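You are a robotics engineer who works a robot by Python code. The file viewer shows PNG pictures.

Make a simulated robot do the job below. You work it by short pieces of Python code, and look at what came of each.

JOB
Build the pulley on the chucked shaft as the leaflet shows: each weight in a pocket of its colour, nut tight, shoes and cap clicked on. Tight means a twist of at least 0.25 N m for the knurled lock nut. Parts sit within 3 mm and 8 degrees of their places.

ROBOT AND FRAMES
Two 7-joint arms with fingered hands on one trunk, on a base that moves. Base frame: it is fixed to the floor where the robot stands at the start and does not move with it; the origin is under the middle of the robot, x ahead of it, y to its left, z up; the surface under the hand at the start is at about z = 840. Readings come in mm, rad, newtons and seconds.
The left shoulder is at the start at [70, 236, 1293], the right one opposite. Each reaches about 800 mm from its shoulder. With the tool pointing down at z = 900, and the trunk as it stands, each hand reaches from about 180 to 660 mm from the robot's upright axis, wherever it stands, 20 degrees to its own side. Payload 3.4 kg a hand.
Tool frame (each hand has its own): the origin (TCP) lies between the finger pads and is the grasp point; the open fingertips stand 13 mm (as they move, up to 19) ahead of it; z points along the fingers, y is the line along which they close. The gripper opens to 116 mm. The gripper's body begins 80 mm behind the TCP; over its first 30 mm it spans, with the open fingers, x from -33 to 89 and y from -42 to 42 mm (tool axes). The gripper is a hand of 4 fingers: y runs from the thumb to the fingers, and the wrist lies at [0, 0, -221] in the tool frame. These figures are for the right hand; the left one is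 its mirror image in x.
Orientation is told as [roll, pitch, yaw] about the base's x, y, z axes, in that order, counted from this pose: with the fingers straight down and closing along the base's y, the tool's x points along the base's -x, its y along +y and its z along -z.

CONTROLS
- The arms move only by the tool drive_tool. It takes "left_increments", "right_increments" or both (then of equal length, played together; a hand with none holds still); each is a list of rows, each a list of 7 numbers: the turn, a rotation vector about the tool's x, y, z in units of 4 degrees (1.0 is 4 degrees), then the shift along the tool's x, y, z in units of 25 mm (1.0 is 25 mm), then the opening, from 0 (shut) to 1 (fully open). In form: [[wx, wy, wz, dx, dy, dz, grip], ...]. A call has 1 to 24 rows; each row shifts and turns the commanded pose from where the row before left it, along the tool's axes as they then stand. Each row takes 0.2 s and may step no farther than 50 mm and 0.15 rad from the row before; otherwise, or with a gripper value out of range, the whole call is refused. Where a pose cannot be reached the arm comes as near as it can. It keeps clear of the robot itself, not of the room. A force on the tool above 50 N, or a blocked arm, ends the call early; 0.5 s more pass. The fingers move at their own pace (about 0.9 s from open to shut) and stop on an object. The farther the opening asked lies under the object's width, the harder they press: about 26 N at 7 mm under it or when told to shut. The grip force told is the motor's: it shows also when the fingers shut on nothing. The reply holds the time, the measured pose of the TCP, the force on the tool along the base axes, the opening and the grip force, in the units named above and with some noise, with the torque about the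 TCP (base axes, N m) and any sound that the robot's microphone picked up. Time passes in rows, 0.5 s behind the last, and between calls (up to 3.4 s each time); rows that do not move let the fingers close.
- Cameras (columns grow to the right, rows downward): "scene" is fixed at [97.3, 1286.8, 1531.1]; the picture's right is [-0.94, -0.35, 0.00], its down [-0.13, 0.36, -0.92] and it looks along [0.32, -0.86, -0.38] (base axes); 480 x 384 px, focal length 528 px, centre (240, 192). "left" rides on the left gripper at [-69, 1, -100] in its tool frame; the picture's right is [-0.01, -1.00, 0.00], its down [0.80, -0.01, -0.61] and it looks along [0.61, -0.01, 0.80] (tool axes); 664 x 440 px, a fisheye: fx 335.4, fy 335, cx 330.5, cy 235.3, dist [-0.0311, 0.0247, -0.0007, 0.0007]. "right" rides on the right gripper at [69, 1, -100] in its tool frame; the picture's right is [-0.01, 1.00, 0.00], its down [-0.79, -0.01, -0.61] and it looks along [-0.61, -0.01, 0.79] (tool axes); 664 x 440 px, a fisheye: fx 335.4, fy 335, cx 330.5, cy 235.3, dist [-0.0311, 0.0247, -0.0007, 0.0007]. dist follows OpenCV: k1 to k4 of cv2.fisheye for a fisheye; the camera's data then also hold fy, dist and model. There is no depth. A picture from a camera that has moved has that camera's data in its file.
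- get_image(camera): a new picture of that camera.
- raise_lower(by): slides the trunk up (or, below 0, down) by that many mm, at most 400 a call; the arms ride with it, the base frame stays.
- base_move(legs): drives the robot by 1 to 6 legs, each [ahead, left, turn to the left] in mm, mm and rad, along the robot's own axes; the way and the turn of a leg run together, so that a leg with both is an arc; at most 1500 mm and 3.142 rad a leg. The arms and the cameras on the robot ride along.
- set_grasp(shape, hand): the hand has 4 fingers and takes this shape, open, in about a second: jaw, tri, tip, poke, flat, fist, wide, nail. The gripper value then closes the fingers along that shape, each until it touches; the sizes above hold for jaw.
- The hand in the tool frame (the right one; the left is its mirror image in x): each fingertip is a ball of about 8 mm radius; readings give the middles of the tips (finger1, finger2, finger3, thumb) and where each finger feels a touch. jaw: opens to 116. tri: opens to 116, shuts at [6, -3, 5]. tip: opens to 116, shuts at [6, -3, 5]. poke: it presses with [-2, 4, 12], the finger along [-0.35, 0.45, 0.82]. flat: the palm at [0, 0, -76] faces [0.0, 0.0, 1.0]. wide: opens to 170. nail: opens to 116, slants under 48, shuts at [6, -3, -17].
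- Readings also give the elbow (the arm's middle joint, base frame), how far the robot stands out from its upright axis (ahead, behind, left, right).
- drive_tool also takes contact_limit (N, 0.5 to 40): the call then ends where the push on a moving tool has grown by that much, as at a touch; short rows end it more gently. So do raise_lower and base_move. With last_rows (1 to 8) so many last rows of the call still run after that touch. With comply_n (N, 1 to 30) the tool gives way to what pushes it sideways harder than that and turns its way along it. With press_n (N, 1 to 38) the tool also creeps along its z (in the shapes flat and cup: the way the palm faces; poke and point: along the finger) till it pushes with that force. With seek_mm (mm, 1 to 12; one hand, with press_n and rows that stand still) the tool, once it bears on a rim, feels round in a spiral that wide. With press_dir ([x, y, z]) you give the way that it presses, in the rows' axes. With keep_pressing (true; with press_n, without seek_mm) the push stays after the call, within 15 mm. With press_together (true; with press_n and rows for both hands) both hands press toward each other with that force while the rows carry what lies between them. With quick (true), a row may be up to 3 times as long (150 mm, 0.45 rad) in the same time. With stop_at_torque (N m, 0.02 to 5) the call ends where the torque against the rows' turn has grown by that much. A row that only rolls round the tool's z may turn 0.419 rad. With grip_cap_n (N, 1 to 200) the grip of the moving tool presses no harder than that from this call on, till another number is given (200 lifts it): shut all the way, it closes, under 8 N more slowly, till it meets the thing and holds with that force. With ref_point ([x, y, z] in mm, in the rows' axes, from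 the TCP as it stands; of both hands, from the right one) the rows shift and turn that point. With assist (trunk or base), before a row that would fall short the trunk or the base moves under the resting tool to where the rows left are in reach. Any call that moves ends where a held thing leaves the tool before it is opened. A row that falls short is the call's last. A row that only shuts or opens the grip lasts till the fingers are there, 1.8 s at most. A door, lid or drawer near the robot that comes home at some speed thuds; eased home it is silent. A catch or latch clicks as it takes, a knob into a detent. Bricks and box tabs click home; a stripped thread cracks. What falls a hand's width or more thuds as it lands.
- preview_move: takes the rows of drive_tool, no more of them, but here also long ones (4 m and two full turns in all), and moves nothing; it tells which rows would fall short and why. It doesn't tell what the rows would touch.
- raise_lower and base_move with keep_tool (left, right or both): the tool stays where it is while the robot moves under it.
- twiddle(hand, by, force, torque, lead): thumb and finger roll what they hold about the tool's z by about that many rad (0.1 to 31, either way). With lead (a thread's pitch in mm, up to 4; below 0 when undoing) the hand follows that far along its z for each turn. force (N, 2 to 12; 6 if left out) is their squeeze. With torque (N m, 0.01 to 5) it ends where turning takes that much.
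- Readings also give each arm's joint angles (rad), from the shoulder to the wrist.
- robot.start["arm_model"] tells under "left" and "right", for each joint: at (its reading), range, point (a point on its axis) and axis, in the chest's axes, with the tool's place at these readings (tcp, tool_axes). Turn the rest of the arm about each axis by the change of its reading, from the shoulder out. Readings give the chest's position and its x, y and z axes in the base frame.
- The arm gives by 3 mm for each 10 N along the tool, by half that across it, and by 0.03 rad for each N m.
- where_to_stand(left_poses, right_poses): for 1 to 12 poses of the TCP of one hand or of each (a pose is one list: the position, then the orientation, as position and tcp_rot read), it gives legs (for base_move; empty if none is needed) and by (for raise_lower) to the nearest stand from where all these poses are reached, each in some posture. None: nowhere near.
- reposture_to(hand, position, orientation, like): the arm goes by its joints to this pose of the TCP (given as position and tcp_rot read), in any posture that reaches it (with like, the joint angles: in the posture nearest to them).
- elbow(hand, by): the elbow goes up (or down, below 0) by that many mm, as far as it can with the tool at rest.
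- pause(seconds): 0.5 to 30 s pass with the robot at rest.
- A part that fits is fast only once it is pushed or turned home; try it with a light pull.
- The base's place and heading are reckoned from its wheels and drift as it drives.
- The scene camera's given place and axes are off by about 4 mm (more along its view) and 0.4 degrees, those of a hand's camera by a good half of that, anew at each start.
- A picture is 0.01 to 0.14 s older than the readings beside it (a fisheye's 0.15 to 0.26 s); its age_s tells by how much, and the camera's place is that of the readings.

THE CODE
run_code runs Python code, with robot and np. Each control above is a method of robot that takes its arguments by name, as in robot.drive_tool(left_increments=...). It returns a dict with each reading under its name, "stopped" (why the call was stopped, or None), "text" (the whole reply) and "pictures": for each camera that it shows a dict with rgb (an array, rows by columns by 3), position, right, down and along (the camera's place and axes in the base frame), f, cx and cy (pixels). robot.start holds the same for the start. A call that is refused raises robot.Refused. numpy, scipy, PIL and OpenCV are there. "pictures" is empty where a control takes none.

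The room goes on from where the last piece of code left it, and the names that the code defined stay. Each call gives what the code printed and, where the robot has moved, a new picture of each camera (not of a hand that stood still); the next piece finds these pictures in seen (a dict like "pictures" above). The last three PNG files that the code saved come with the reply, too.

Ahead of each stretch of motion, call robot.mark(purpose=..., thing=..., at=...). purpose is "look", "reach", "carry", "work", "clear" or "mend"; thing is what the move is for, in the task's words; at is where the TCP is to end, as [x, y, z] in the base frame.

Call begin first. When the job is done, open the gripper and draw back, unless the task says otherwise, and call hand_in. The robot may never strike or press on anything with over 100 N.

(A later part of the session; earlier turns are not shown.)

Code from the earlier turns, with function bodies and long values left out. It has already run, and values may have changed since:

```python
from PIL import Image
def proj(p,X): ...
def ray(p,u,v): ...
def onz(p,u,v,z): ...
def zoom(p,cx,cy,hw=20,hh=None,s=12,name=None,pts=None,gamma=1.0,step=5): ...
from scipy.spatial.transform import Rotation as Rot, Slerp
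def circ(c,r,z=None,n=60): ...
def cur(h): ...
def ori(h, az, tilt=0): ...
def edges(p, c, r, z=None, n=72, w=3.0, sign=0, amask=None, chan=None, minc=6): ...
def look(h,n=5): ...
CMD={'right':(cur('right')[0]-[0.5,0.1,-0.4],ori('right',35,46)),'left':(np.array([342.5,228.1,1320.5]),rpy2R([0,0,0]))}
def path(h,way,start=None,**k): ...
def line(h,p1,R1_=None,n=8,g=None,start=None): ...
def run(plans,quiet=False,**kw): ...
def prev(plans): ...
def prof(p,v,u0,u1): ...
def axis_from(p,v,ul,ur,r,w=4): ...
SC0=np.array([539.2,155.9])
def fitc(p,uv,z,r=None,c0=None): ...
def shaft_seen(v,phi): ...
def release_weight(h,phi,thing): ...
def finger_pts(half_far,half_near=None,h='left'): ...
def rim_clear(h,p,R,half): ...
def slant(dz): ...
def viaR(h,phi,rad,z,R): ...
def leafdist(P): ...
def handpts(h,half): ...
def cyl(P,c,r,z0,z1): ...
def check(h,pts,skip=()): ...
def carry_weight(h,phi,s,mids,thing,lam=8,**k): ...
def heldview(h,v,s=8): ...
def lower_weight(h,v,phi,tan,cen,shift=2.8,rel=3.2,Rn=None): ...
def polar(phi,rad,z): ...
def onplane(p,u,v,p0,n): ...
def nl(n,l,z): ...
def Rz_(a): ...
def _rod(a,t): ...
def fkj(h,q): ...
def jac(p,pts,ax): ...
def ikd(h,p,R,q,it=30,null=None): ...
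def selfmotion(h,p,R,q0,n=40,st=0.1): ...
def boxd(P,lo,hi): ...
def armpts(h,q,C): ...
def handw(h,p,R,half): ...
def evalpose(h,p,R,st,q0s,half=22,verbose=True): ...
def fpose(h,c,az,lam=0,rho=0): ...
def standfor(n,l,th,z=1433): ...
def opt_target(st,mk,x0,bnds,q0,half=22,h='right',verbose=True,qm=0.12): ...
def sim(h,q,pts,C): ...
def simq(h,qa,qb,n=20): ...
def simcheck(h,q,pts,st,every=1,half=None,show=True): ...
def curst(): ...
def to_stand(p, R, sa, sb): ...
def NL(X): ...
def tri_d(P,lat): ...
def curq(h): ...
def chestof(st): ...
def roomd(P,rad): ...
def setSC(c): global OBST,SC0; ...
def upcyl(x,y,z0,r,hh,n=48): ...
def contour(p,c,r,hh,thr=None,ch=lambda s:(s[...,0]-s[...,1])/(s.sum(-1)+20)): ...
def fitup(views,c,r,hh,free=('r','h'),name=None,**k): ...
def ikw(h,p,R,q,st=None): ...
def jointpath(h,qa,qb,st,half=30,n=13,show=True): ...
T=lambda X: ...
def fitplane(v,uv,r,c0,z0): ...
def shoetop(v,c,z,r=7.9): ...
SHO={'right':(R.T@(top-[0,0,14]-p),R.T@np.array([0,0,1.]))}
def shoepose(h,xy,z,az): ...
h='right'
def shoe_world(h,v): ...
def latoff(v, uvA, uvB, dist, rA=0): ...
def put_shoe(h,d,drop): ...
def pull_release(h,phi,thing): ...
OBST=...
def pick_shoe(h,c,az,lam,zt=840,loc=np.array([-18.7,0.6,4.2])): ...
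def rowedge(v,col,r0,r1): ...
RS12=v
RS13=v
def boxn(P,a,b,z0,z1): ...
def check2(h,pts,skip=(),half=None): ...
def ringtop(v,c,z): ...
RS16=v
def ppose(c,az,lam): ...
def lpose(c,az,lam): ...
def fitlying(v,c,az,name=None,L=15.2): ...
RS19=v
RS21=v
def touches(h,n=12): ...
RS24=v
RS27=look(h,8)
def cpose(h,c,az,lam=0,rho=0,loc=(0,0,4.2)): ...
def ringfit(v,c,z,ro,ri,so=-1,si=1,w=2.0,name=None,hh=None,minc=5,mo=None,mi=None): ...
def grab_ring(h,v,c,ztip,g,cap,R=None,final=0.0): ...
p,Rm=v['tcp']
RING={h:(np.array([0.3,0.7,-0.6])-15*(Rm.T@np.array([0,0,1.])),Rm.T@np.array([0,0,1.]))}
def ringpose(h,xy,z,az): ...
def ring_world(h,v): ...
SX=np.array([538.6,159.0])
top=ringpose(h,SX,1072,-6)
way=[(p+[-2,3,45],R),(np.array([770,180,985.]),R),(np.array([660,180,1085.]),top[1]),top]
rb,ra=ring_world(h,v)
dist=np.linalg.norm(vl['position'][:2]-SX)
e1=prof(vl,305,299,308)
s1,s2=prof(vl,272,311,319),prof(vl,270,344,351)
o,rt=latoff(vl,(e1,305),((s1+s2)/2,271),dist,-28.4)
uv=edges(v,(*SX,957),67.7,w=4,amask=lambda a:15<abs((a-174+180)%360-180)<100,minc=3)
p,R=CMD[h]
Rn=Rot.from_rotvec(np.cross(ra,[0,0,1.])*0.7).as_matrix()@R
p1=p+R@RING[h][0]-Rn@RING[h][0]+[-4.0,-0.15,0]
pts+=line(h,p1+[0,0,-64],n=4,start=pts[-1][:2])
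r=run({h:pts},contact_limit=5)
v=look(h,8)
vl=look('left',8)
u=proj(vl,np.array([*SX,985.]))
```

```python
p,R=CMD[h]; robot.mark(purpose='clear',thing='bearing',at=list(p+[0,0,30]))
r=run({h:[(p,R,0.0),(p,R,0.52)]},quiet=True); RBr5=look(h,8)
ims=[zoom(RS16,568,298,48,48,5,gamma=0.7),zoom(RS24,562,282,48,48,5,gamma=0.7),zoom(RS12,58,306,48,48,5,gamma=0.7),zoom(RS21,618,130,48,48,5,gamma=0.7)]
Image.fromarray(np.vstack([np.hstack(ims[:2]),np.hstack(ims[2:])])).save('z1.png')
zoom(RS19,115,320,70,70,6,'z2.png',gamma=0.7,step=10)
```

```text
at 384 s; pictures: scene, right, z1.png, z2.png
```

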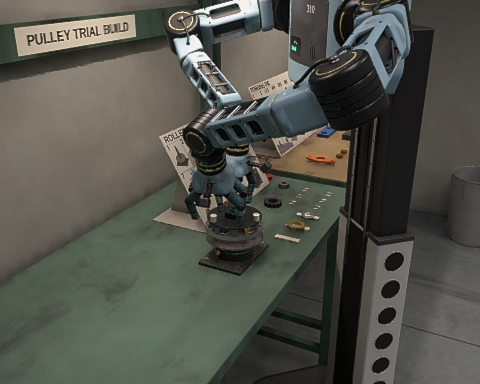

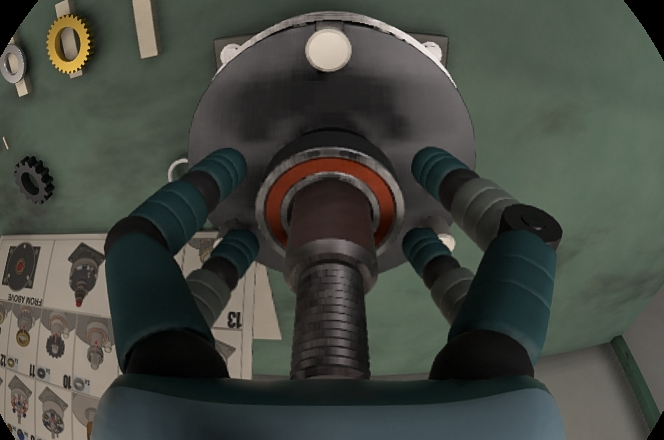

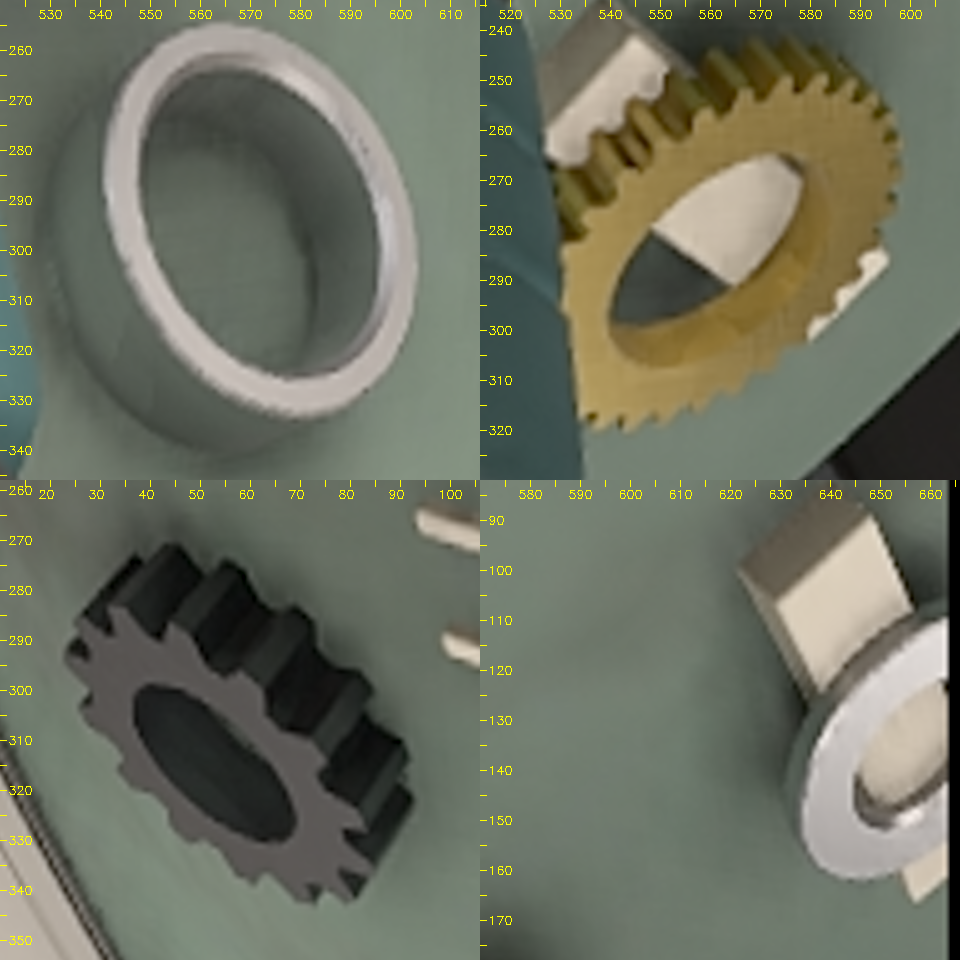

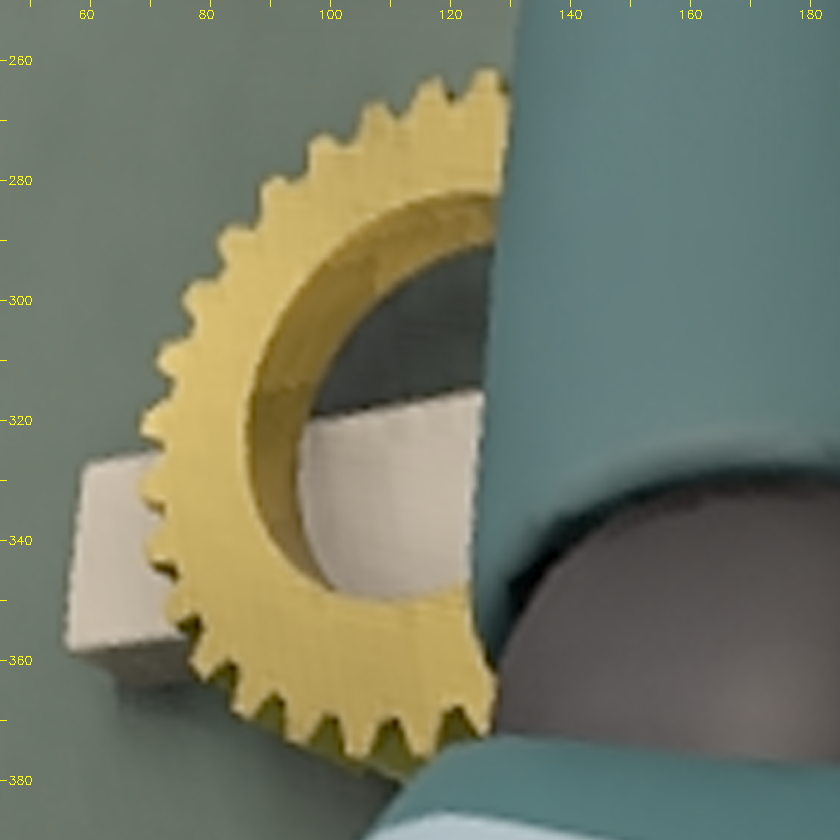

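```python
def hgt(v,lo,hi,z0=840.5):
    B=onz(v,*lo,z0); d=ray(v,*hi); t=((B-v['position'])[:2]@d[:2])/(d[:2]@d[:2]); X=v['position']+t*d; return round(X[2]-z0,1),B[:2].round(1),round(float(np.linalg.norm(X[:2]-B[:2])),1)
print('washer stick',hgt(RS21,(622,100),(629.5,107)))
print('gold stick',hgt(RS19,(65,365),(56.5,357.5)))
print('sprocket tooth',hgt(RS12,(45,271),(33,283.5)),hgt(RS12,(57,274),(44,287.5)),hgt(RS12,(92.5,322),(80.5,342)))
print('gold bore',hgt(RS19,(98,315),(87,315),848.5))
a,b=ringfit(RS16,onz(RS16,572,294,852.5),852.5,20.5,16.3,name='z1.png',hh=12)
for w_ in(RS27,RS13): ringfit(w_,a,852.5,20.5,16.3)
a,b=ringfit(RS21,onz(RS21,656,136,851.5),851.5,20,11,name='z2.png',hh=3,w=3)
```

```text
washer stick (np.float64(6.8), array([ 455. , -125.7]), 0.2)
gold stick (np.float64(7.1), array([391.4, -53. ]), 1.2)
sprocket tooth (np.float64(14.0), array([ 546.4, -211.8]), 0.5) (np.float64(14.9), array([ 534.1, -212.2]), 0.8) (np.float64(19.4), array([ 516.7, -171.6]), 0.2)
gold bore (np.float64(5.8), array([418.7, -37.3]), 3.2)
outer (array([581.46,  30.72,  19.72]), np.float64(0.12), 51) bore (array([581.61,  30.87,  16.68]), np.float64(0.07), 49)
outer (array([581.08,  27.95,  19.57]), np.float64(0.15), 30) bore (array([581.05,  28.01,  16.46]), np.float64(0.17), 72)
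outer (array([579.63,  29.7 ,  19.54]), np.float64(0.08), 38) bore (array([579.49,  29.4 ,  16.25]), np.float64(0.1), 71)
outer (array([ 420.42, -130.75,   19.91]), np.float64(0.13), 25) bore (array([ 420.44, -129.85,   11.18]), np.float64(0.11), 30)
at 384 s; pictures: z1.png, z2.png
```

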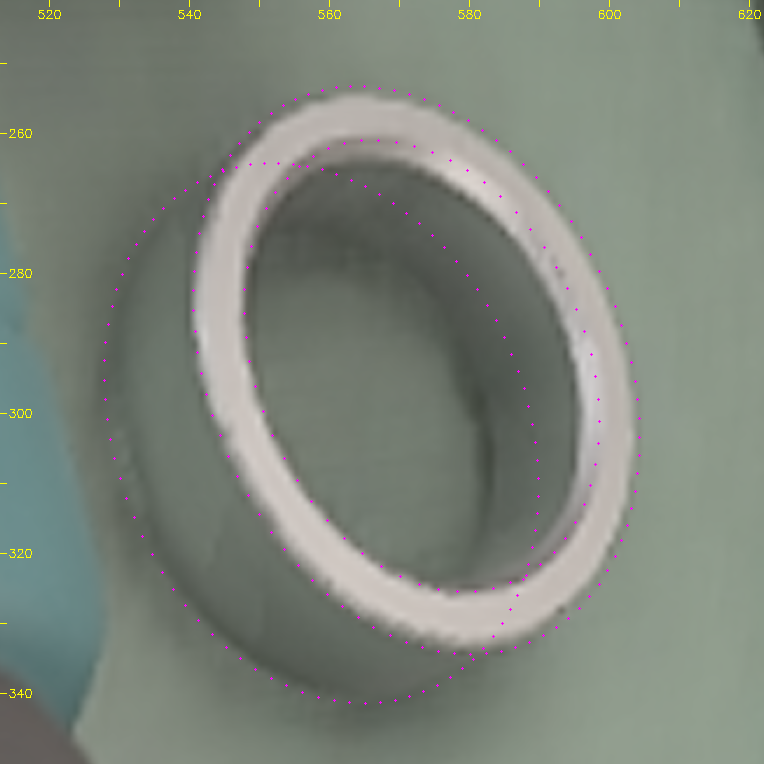

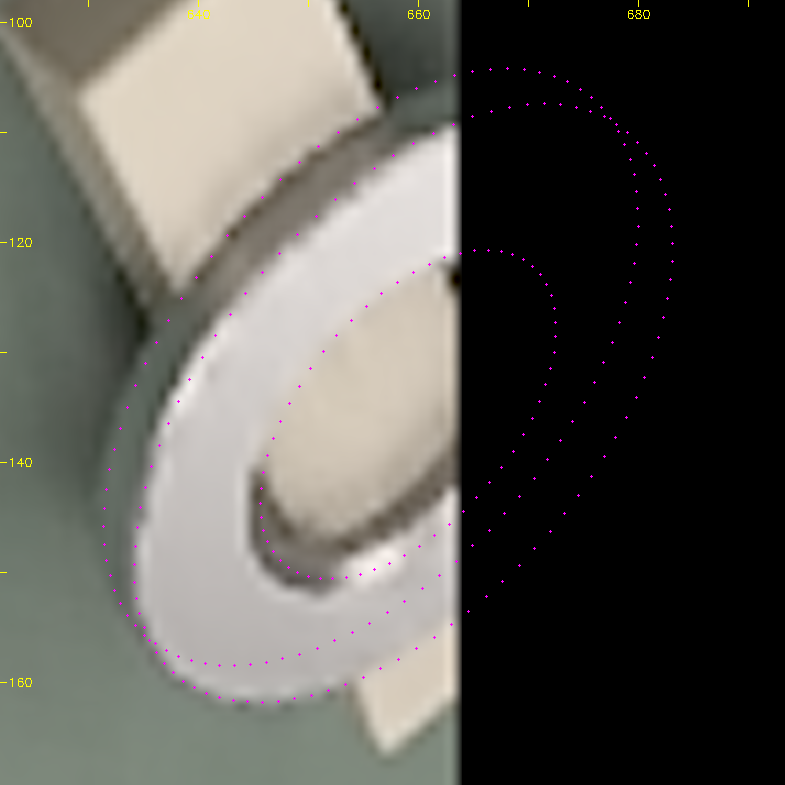

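```python
OBST+=[('bearing',SC0,28.5,970,988)]
SP=np.array([580.3,29.3]); p,R=CMD[h]; e=np.array([1.8,1.2,0.5]); pk=cpose(h,(*SP,850.6),86)
way=[(p+[0,0,28],R,0.52),(p+[48,-6,48],ori(h,0),0.5),(np.array([612,90,1025.]),ori(h,45),0.42),(pk[0]-e+[6,-6,115],ori(h,82),0.42),(pk[0]-e+[0,0,24],pk[1],0.42)]
pts=path(h,way,step=32,blend=15); check2(h,pts+[(*pk,0.42)],skip=('spacer',)); simcheck(h,curq(h),pts,curst())
robot.mark(purpose='reach',thing='spacer ring',at=list(pk[0]))
r=run({h:pts}); v=look(h,8); a,b=ringfit(v,SP,852.3,19.6,16.3,name='z1.png',hh=12); LO4=look('left',8); zoom(LO4,332,235,80,55,6,'z2.png',gamma=0.6,step=10)
```

```text
near 19 {'shaft': (2.7, 5), 'shaft2': (5.2, 4), 'sheaves': (21.9, 18), 'hub': (23.6, 0), 'shoe': (15.9, 11), 'bearing': (9.3, 0), 'table': (2.0, 18), 'base': (12.8, 18)}
18 {'Hshaft': (3, 5), 'lim': (0, 11), 'err': (-1, 12)} q end [ 1.24  0.49 -2.55  1.94  0.61 -0.78 -0.36] el [ 751.  -69. 1332.]
right pos [580.7, 28.9, 879.0] rot [-0.003, 0.0, 1.5] F [-0.5, 0.0, 0.7] M [0.0, 0.01, 0.02] w 48.8 gf 0.1
   tips [[19.1, 32.1, 4.0], [-19.0, 32.3, 4.3], [-18.5, -32.8, 5.0], [19.6, -32.4, 4.7]] q [0.977, 0.733, -2.197, 1.955, 0.583, -0.958, -0.681] elbow [739.2, -144.6, 1297.3]
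    {'stopped': None, 'clock': 388.6, "right joints allow a turn about the tool's z of": [5.236, -2.618], 'robot x, y, heading': [297.1, 21.3, 0.67], 'chest position': [301.1, 21.1, 1433.5]}
   err right [2.2 0.8 0.7] [-0.    -0.003 -0.001]
outer (array([579.25,  26.56,  19.07]), np.float64(0.09), 33) bore (array([579.25,  26.61,  16.16]), np.float64(0.07), 72)
at 389 s; pictures: scene, right, z1.png, z2.png
```

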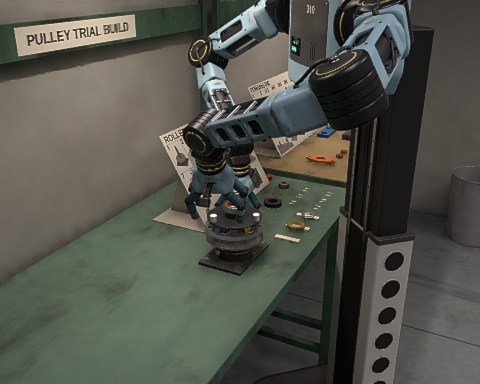

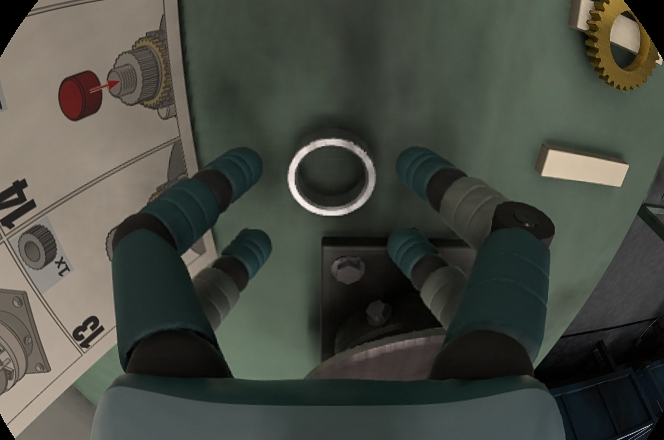

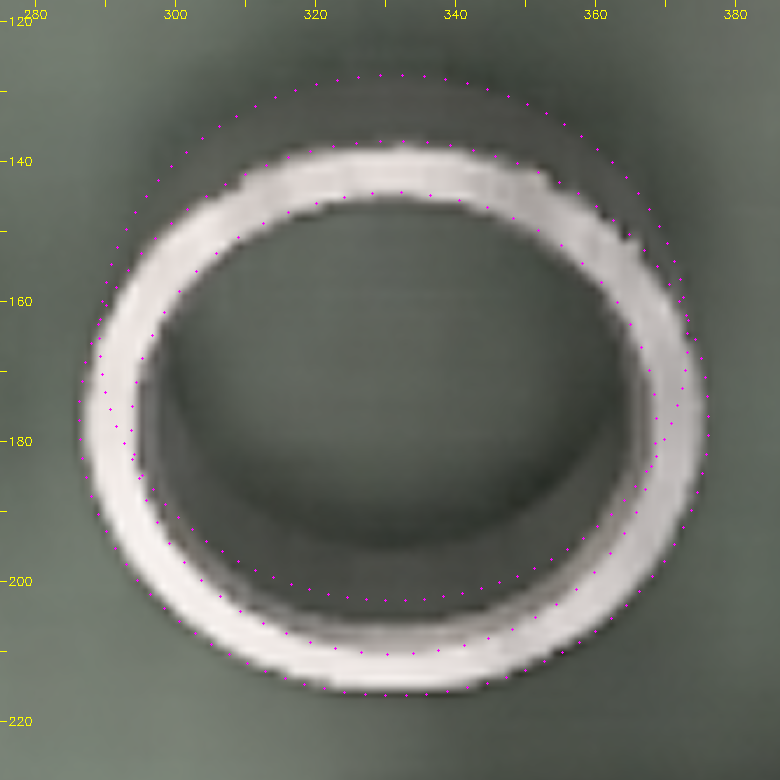

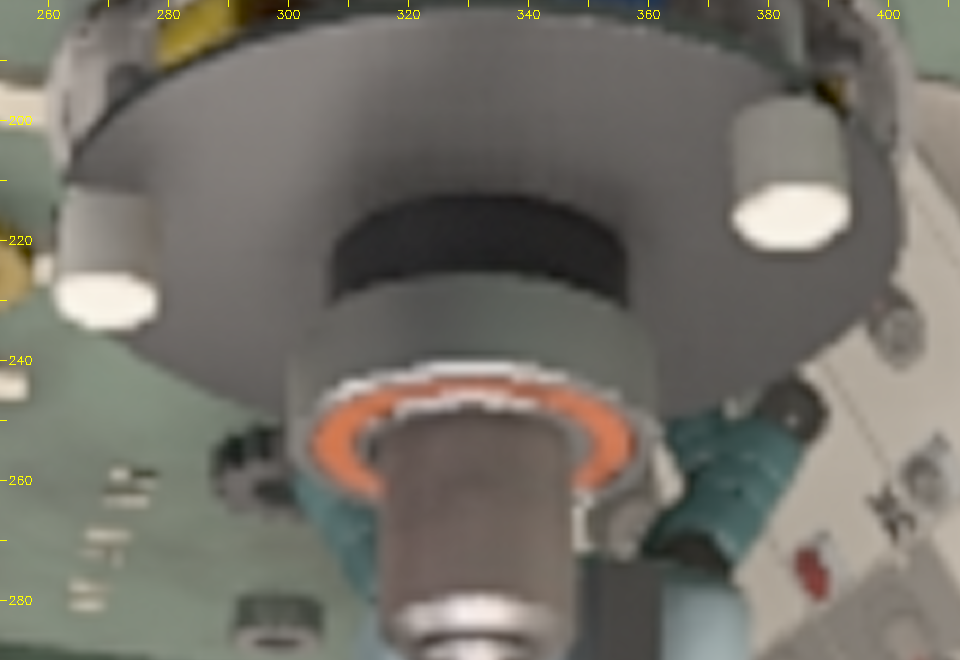

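```python
a,b=ringfit(v,SP,850.3,19.4,16.3)
def grab_low(h,v,c,ztip,g,cap,lift=0.2):
    p,Rm=v['tcp']; loc=np.array([0,0.4,4.4]); d=np.array([c[0],c[1],ztip])-(p+Rm@loc); print('down',d.round(1))
    p,R=CMD[h]; pts=line(h,p+d+[0,0,5],n=3,g=g); pts+=[(*x[:2],g) for x in line(h,p+d+[0,0,-2.5],n=5,start=pts[-1][:2])]
    r=run({h:pts},contact_limit=2.5,quiet=True); print(r['stopped'],r.get(h+'_touch'),cur(h)[0].round(1),r[h+'_wrist_force'])
    p,R=CMD[h]; p=p+[0,0,lift]
    r=run({h:[(p,R,0.0)]*2},grip_cap_n=cap); return look(h,8)
v=grab_low(h,v,a[:2],849,0.4,14); RSp=v
def heldring(h,v,ro,ri,hh,name='z1.png',zt=2.5,**k):
    p,Rm=v['tcp']; best=None
    for z in(p[2]-zt+1.5,p[2]-zt,p[2]-zt-1.5):
        a,b=ringfit(v,p,z,ro,ri,name=name if z==p[2]-zt else None,hh=hh,**k); print('   in tool',(Rm.T@(np.array([*b[:2],z])-p)).round(2))
heldring(h,v,19.5,16.3,12)
```

```text
outer (array([579.35,  27.65,  19.39]), np.float64(0.1), 53) bore (array([579.33,  27.66,  16.41]), np.float64(0.09), 72)
down [ -1.   -1.3 -25.6]
stopped in row 8 (right hand): the force on the tool changed by as much as was asked; the commanded pose now lies on the row's line, as far along as the tool got [None, [-19.6, 33.5, 12.3], None, [13.8, -34.7, 14.5]] [580.8  27.7 853.2] [0.3, -1.8, 1.6]
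right pos [580.9, 27.6, 853.9] rot [-0.005, 0.002, 1.5] F [1.7, -0.2, 2.8] M [-0.06, -0.12, 0.02] w 22.3 gf 0.0
   tips [[18.3, 19.6, 4.1], [-18.9, 18.2, 5.1], [-18.8, -19.4, 4.6], [17.9, -20.4, 5.0]] q [0.922, 0.688, -2.196, 1.85, 0.56, -0.909, -0.679] elbow [731.0, -136.3, 1284.4]
    {'stopped': None, 'clock': 392.3, 'right_touch': [None, [-12.9, 13.6, 4.9], [-13.3, -13.1, 4.9], [20.3, -21.1, 13.9]], "right joints allow a turn about the tool's z of": [5.236, -2.618], 'robot x, y, heading': [297.1, 21.3, 0.67], 'chest position': [301.2, 21.2, 1433.5]}
   err right [3.4 0.8 0.5] [-0.002 -0.005 -0.001]
outer (array([580.02,  27.51,  19.22]), np.float64(0.07), 71) bore (array([580.02,  27.54,  16.34]), np.float64(0.08), 72)
   in tool [0.12 0.88 1.  ]
outer (array([580.12,  28.54,  19.51]), np.float64(0.09), 70) bore (array([580.1 ,  28.55,  16.58]), np.float64(0.07), 69)
   in tool [-0.9   0.88  2.49]
outer (array([580.17,  29.57,  19.79]), np.float64(0.05), 43) bore (array([580.18,  29.59,  16.82]), np.float64(0.08), 68)
   in tool [-1.94  0.88  3.99]
at 392 s; pictures: scene, right, z1.png
```

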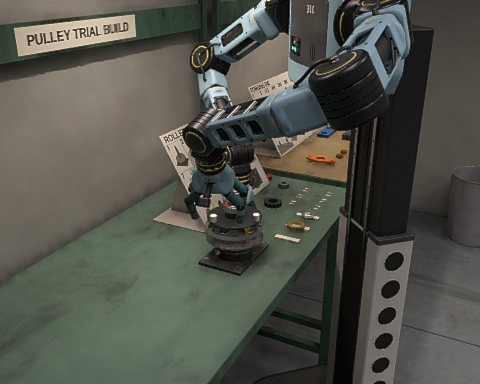

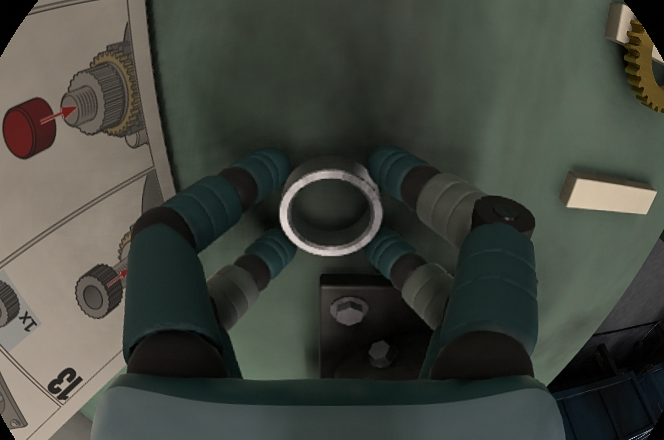

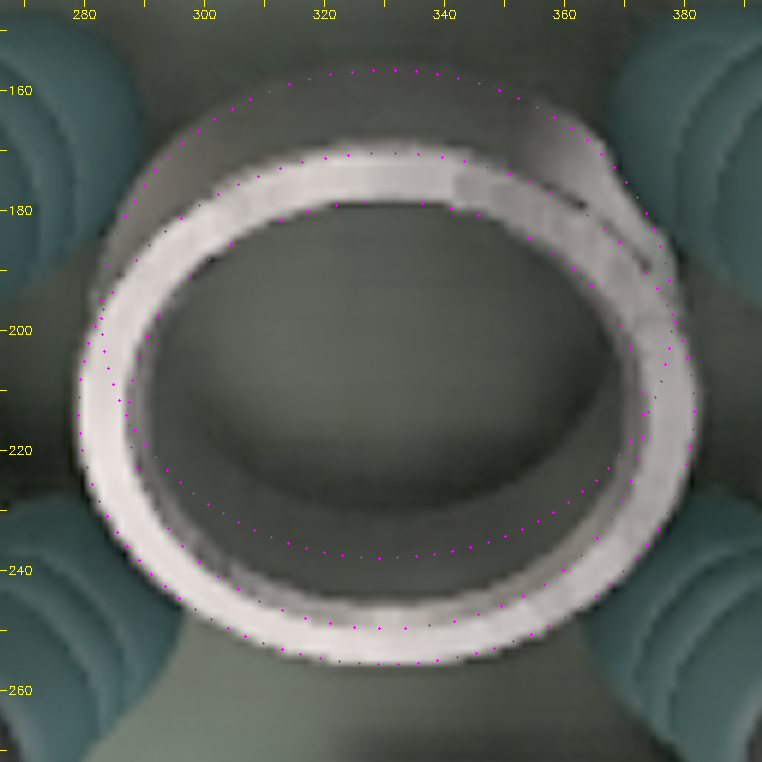

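```python
p,R=CMD[h]; p=p+[0,0,0.5]
r=run({h:[(p,R,0.0)]*3},grip_cap_n=14); v=look(h,8); RSp=v; heldring(h,v,19.5,16.3,12)
```

```text
right pos [580.8, 28.0, 853.8] rot [-0.003, -0.004, 1.499] F [0.1, 0.3, 0.6] M [0.0, 0.01, 0.03] w 18.9 gf 13.7
   tips [[19.8, 14.5, 2.0], [-19.3, 14.5, 3.5], [-18.6, -15.2, 3.9], [18.9, -11.9, 1.9]] q [0.92, 0.693, -2.196, 1.852, 0.555, -0.901, -0.679] elbow [728.5, -140.0, 1284.5]
    {'stopped': None, 'clock': 393.1, 'left_mean force': [0.2, -0.28, -0.02], 'right_mean force': [-0.03, -0.08, 0.0], 'right_touch': [[15.4, 11.3, 5.5], [-15.3, 10.8, 3.2], [-15.2, -12.3, 3.9], [17.2, -11.1, 3.6]], "right joints allow a turn about the tool's z of": [5.236, -2.618], 'robot x, y, heading': [297.0, 21.3, 0.67], 'chest position': [301.0, 21.2, 1433.5]}
   err right [ 3.3  1.2 -0.1] [ 0.004 -0.003 -0.002]
outer (array([580.01,  27.69,  19.53]), np.float64(0.13), 55) bore (array([580.01,  27.71,  16.56]), np.float64(0.13), 63)
   in tool [0.35 0.77 1.  ]
outer (array([580.08,  28.65,  19.8 ]), np.float64(0.11), 58) bore (array([580.09,  28.73,  16.79]), np.float64(0.11), 60)
   in tool [-0.67  0.77  2.5 ]
outer (array([580.84,  28.95,  19.48]), np.float64(0.43), 43) bore (array([580.99,  28.9 ,  16.21]), np.float64(0.29), 62)
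   in tool [-0.9  -0.11  4.  ]
at 393 s; pictures: scene, right, z1.png
```

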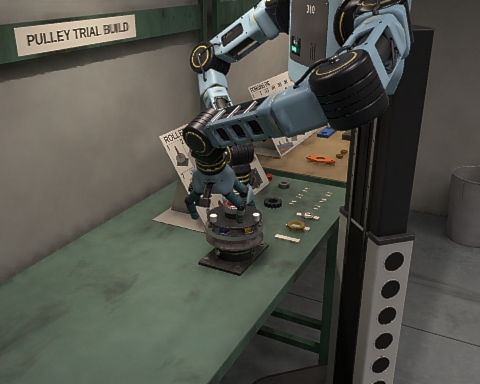

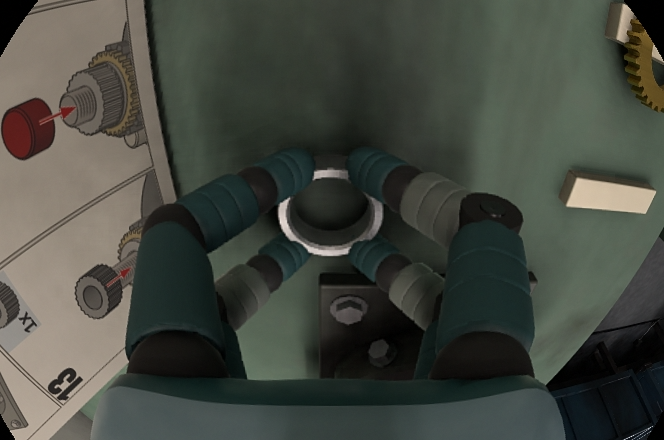

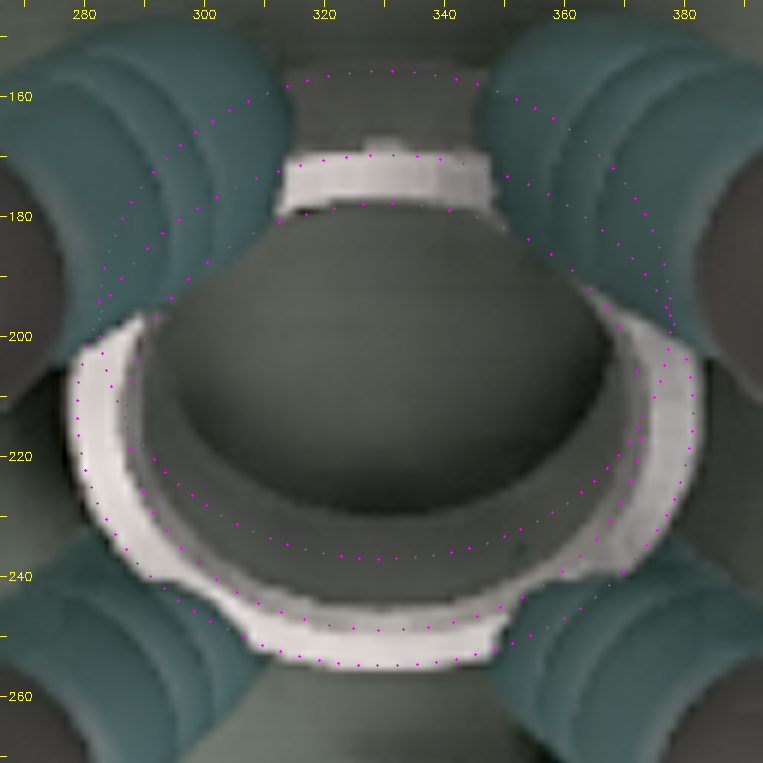

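```python
p,R=CMD[h]
robot.mark(purpose='carry',thing='spacer ring',at=[538.6,159,1002])
r=run({h:[(p,R,0.0)]*2+line(h,p+[0,0,14],n=2)},grip_cap_n=5); v=look(h,8); RSp=v; heldring(h,v,19.5,16.3,12)
```

```text
right pos [580.2, 27.5, 867.4] rot [-0.003, -0.004, 1.499] F [0.4, 0.6, -0.4] M [0.01, 0.01, 0.03] w 19.3 gf 3.6
   tips [[18.6, 14.7, 3.6], [-19.0, 14.8, 4.1], [-18.6, -16.9, 3.6], [19.1, -15.0, 3.9]] q [0.946, 0.723, -2.194, 1.913, 0.559, -0.932, -0.679] elbow [735.4, -143.8, 1289.2]
    {'stopped': None, 'clock': 394.4, 'right_touch': [[16.9, 11.7, 3.8], [-15.3, 11.9, 4.0], [-13.6, -12.0, 4.0], [16.7, -12.3, 2.7]], "right joints allow a turn about the tool's z of": [5.236, -2.618], 'robot x, y, heading': [297.1, 21.3, 0.67], 'chest position': [301.0, 21.1, 1433.5]}
   err right [ 2.7  0.7 -0.5] [ 0.004 -0.003 -0.002]
outer (array([579.61,  26.39,  19.37]), np.float64(0.09), 57) bore (array([579.68,  26.4 ,  16.41]), np.float64(0.1), 72)
   in tool [1.14 0.44 0.99]
outer (array([579.7 ,  27.36,  19.63]), np.float64(0.14), 64) bore (array([579.77,  27.39,  16.65]), np.float64(0.1), 71)
   in tool [0.15 0.43 2.5 ]
outer (array([579.78,  28.38,  19.92]), np.float64(0.14), 65) bore (array([579.85,  28.41,  16.88]), np.float64(0.11), 70)
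   in tool [-0.87  0.43  4.  ]
at 394 s; pictures: scene, right, z1.png
```

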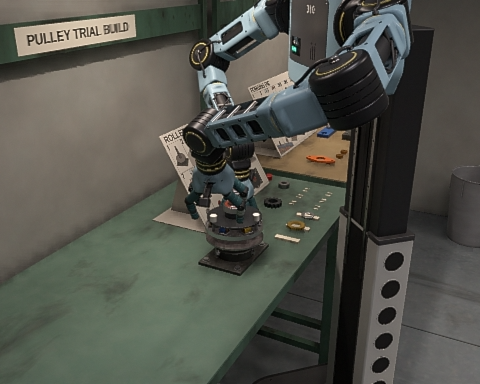

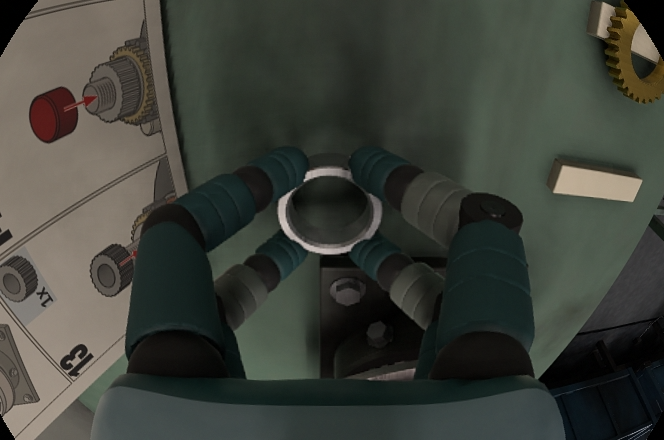

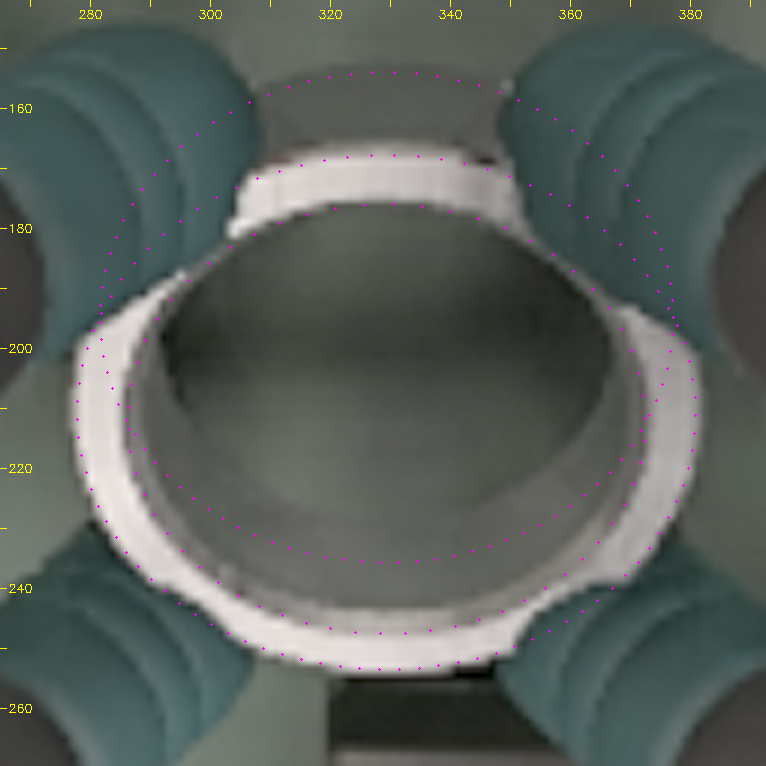

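```python
p,Rm=v['tcp']; RING[h]=(np.array([0.3,0.43,14.3]),np.array([0,0,-1.]))
def to_shaft(h,mids,az,thing,zseat,zstop=1030,half=None,gate=6):
    e=np.array([2.2,0.9,0.8]); top=ringpose(h,SX-e[:2],1074,az)
    pts=path(h,list(mids)+[top],step=35,blend=20); check2(h,pts,half=half); qs=simcheck(h,curq(h),pts,curst(),half=half)
    for p_,R_,_ in pts:
        b=p_+R_@RING[h][0]; rr=np.hypot(*(b[:2]-SC0))
        assert b[2]>1066 or rr>48+(45 if b[2]<985 else 0)+gate, (b,rr)
    r0=prev({h:pts[:24]}); assert 'every row' in r0['text']
    robot.mark(purpose='carry',thing=thing,at=list(ringpose(h,SX,zseat,az)[0]))
    r=run({h:pts},quiet=zstop is not None); print(r['stopped'],r[h+'_fingertips'],r.get('heard'))
    if zstop is not None and not r['stopped']: r=run({h:line(h,ringpose(h,SX-e[:2],zstop,az)[0],n=4)},contact_limit=3.5)
    v=look(h,8); vl=look('left',8); print(ring_world(h,v))
    zoom(v,332,225,85,85,5,'z1.png',gamma=0.6,step=10); u=proj(vl,np.array([*SX,1035.])); zoom(vl,u[0],u[1],60,50,8,'z2.png',gamma=0.6,step=10); return v,vl
SX=np.array([538.6,158.6])
v,vl=to_shaft(h,[(np.array([582,22,980.]),ori(h,88)),(np.array([568,62,1088.]),ori(h,90))],90,'spacer ring',988,half=15)
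```

```text
near 11 {'shaft': (18.1, 8), 'spacer': (22.0, 0)}
11 {'Hshaft': (18, 8), 'lim': (1, 6), 'err': (0, 10)} q end [ 1.35  0.47 -1.85  2.23  1.19 -1.4  -0.65] el [ 757.  -44. 1372.]
every row is in reach
right fingertips at the last pose, as now bent (base frame): [[523.0, 140.0, 1085.0], [523.0, 178.0, 1085.0], [555.0, 178.0, 1086.0], [553.0, 140.0, 1085.0]]
None [[18.6, 14.7, 3.6], [-18.6, 15.7, 3.2], [-19.1, -15.6, 4.5], [18.9, -15.4, 3.8]] None
right pos [538.2, 158.6, 1045.4] rot [-0.007, -0.005, 1.57] F [0.3, -0.2, -0.2] M [-0.01, 0.01, -0.01] w 20.0 gf 3.4
   tips [[19.2, 16.4, 2.4], [-18.5, 15.4, 2.7], [-19.1, -15.6, 4.5], [17.8, -15.4, 3.3]] q [1.285, 0.45, -1.925, 2.159, 1.068, -1.337, -0.654] elbow [751.6, -44.6, 1352.3]
    {'stopped': None, 'clock': 399.7, 'right_touch': [[16.0, 12.9, 3.2], [-15.7, 11.7, 2.3], [-13.3, -11.4, 4.0], [15.0, -12.1, 3.2]], "right joints allow a turn about the tool's z of": [4.538, -2.618], 'robot x, y, heading': [297.1, 21.3, 0.67], 'chest position': [300.3, 23.3, 1433.4]}
   err right [1.4 0.6 1.1] [ 0.005 -0.007 -0.001]
(array([ 537.86992787,  158.37177952, 1031.09601916]), array([-0.00700392, -0.00499428,  0.999963  ]))
at 400 s; pictures: scene, right, z1.png, z2.png
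```

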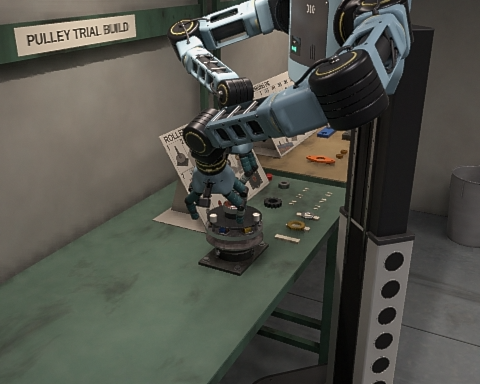

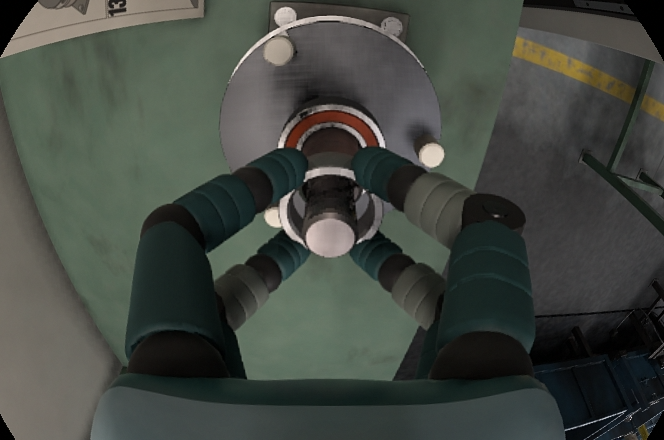

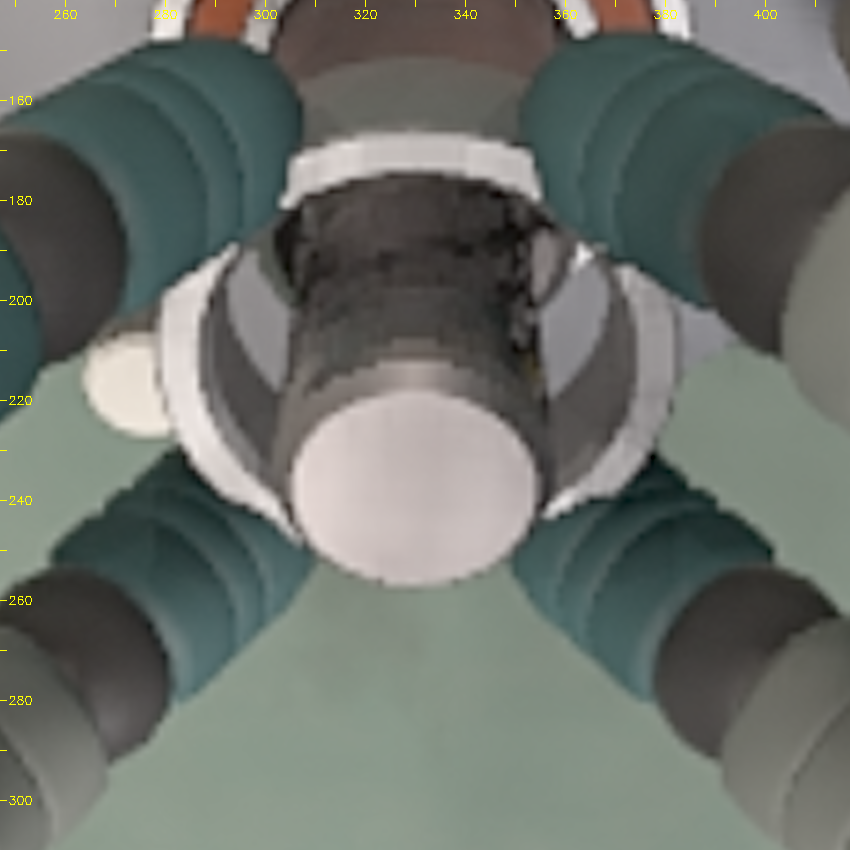

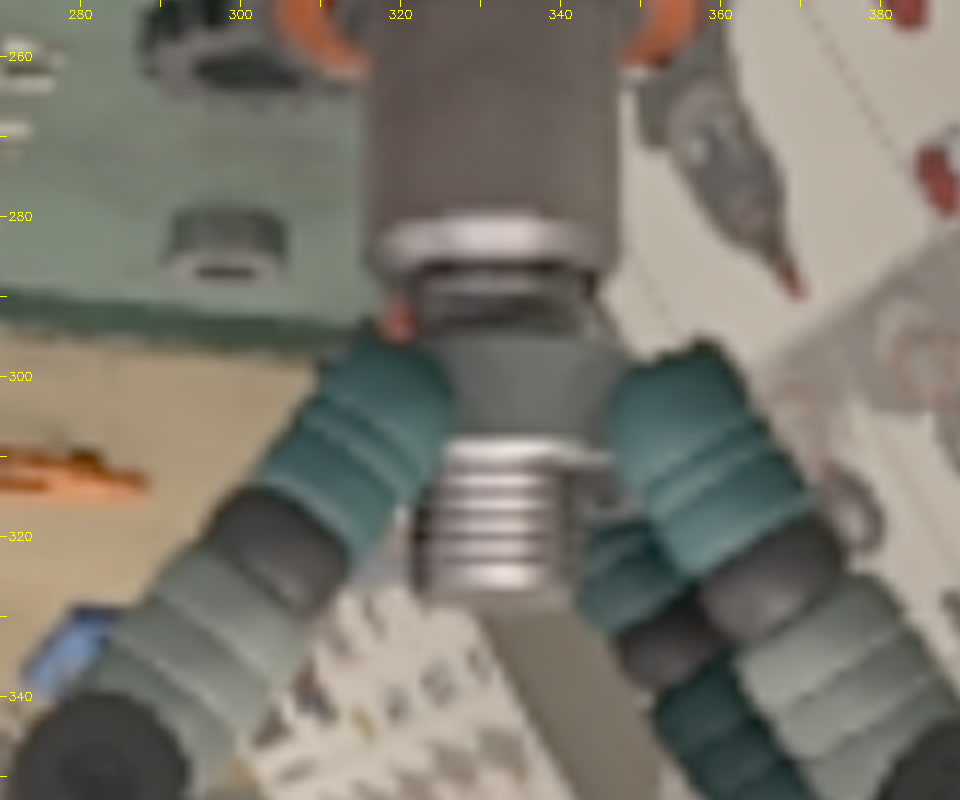

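```python
import inspect
print(cur('right'), CMD['right'])
```

```text
(array([ 538.2,  158.6, 1045.4]), array([[-0.00079632, -0.99997516,  0.00700392],
       [-0.99998718,  0.00083131,  0.00499428],
       [-0.00499998, -0.00699986, -0.999963  ]])) (array([ 536.83,  158.  , 1044.3 ]), array([[-0., -1.,  0.],
       [-1.,  0., -0.],
       [ 0.,  0., -1.]]))
at 400 s; pictures: none, as the robot has not moved
```

```python
v=look('right',8)
print(ring_world('right',v))
uv=edges(v,(*SC0,1058),8.4,w=2.5,minc=4); print(fitc(v,uv,1058,None,np.array(SC0)))
uv2=edges(v,(*SC0,957),67.7,w=4,minc=4); print(fitc(v,uv2,957,None,np.array(SC0)))
b,u=ring_world('right',v)
P=np.vstack([proj(v,circ(b[:2],20,b[2]+12)),proj(v,circ(b[:2],15.7,b[2]+12)),uv])
zoom(v,332,235,75,75,6,'z1.png',pts=P,gamma=0.6,step=10)
zoom(v,332,235,75,75,6,'z2.png',gamma=0.6,step=10)
Image.fromarray(v['rgb']).save('z3.png')
```

```text
(array([ 537.86992787,  158.37177952, 1031.09601916]), array([-0.00700392, -0.00499428,  0.999963  ]))
(array([537.48, 158.1 ,   8.34]), np.float64(0.06), 71)
(array([538.03, 157.16,  67.57]), np.float64(0.47), 56)
at 400 s; pictures: z1.png, z2.png, z3.png
```

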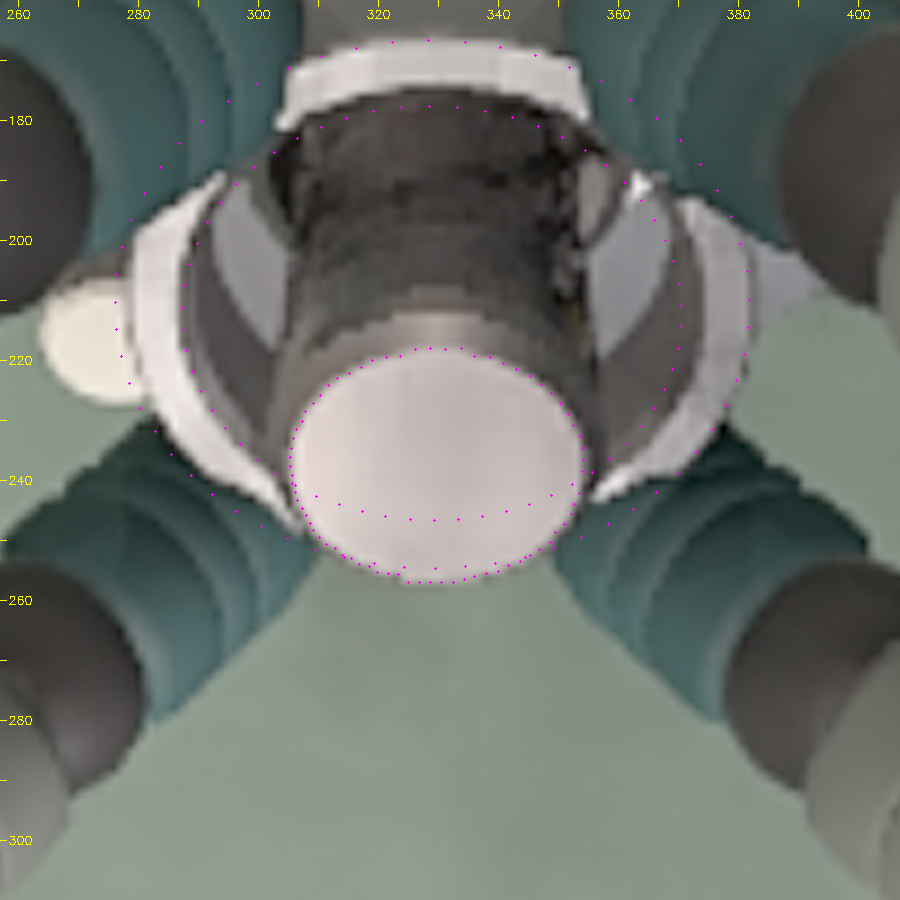

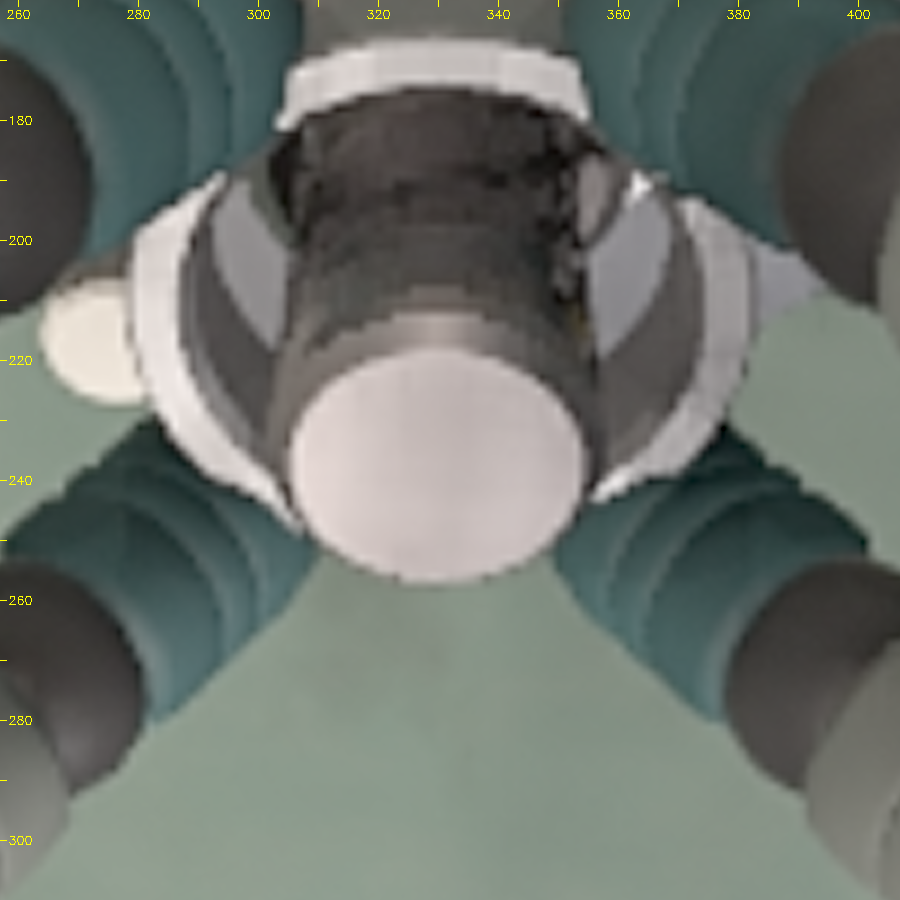

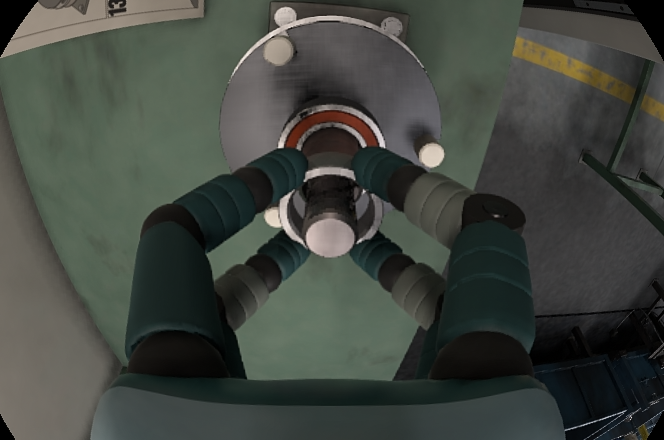

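```python
h='right'
p,R=CMD[h]
robot.mark(purpose='carry',thing='spacer ring',at=[538,158.4,1002])
pts=line(h,p+[0,-0.2,-45],n=12)
r=run({h:pts},contact_limit=4.5)
v=look(h,8); vl=look('left',8); print(ring_world(h,v))
u=proj(vl,np.array([*SX,1000.])); zoom(vl,u[0],u[1],60,50,8,'z2.png',gamma=0.6,step=10)
zoom(v,332,225,100,100,4,'z1.png',gamma=0.6,step=10);
```

```text
right pos [538.2, 159.4, 1002.2] rot [-0.006, -0.002, 1.57] F [0.3, 0.5, 0.9] M [0.01, -0.02, -0.01] w 17.8 gf 5.3
   tips [[19.7, 14.6, 2.1], [-18.9, 15.1, 3.5], [-19.1, -15.6, 4.5], [20.0, -13.6, 4.7]] q [1.208, 0.419, -1.981, 2.051, 0.983, -1.269, -0.675] elbow [738.5, -40.2, 1329.6]
    {'stopped': "stopped in row 12 (right hand): the force on the tool changed by as much as was asked; the commanded pose now lies on the row's line, as far along as the tool got", 'clock': 403.0, 'right_touch': [[16.2, 13.0, 3.3], [-15.0, 11.8, 3.5], [-13.9, -12.2, 4.3], [15.3, -13.2, 8.7]], "right joints allow a turn about the tool's z of": [4.887, -2.618], 'robot x, y, heading': [297.1, 21.3, 0.67], 'chest position': [300.2, 23.5, 1433.4]}
   err right [ 1.4  1.6 -0. ] [ 0.002 -0.006 -0.001]
(array([537.85559122, 159.1288794 , 987.89710602]), array([-0.00600155, -0.00199518,  0.99998   ]))
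at 403 s; pictures: scene, right, z2.png, z1.png
```

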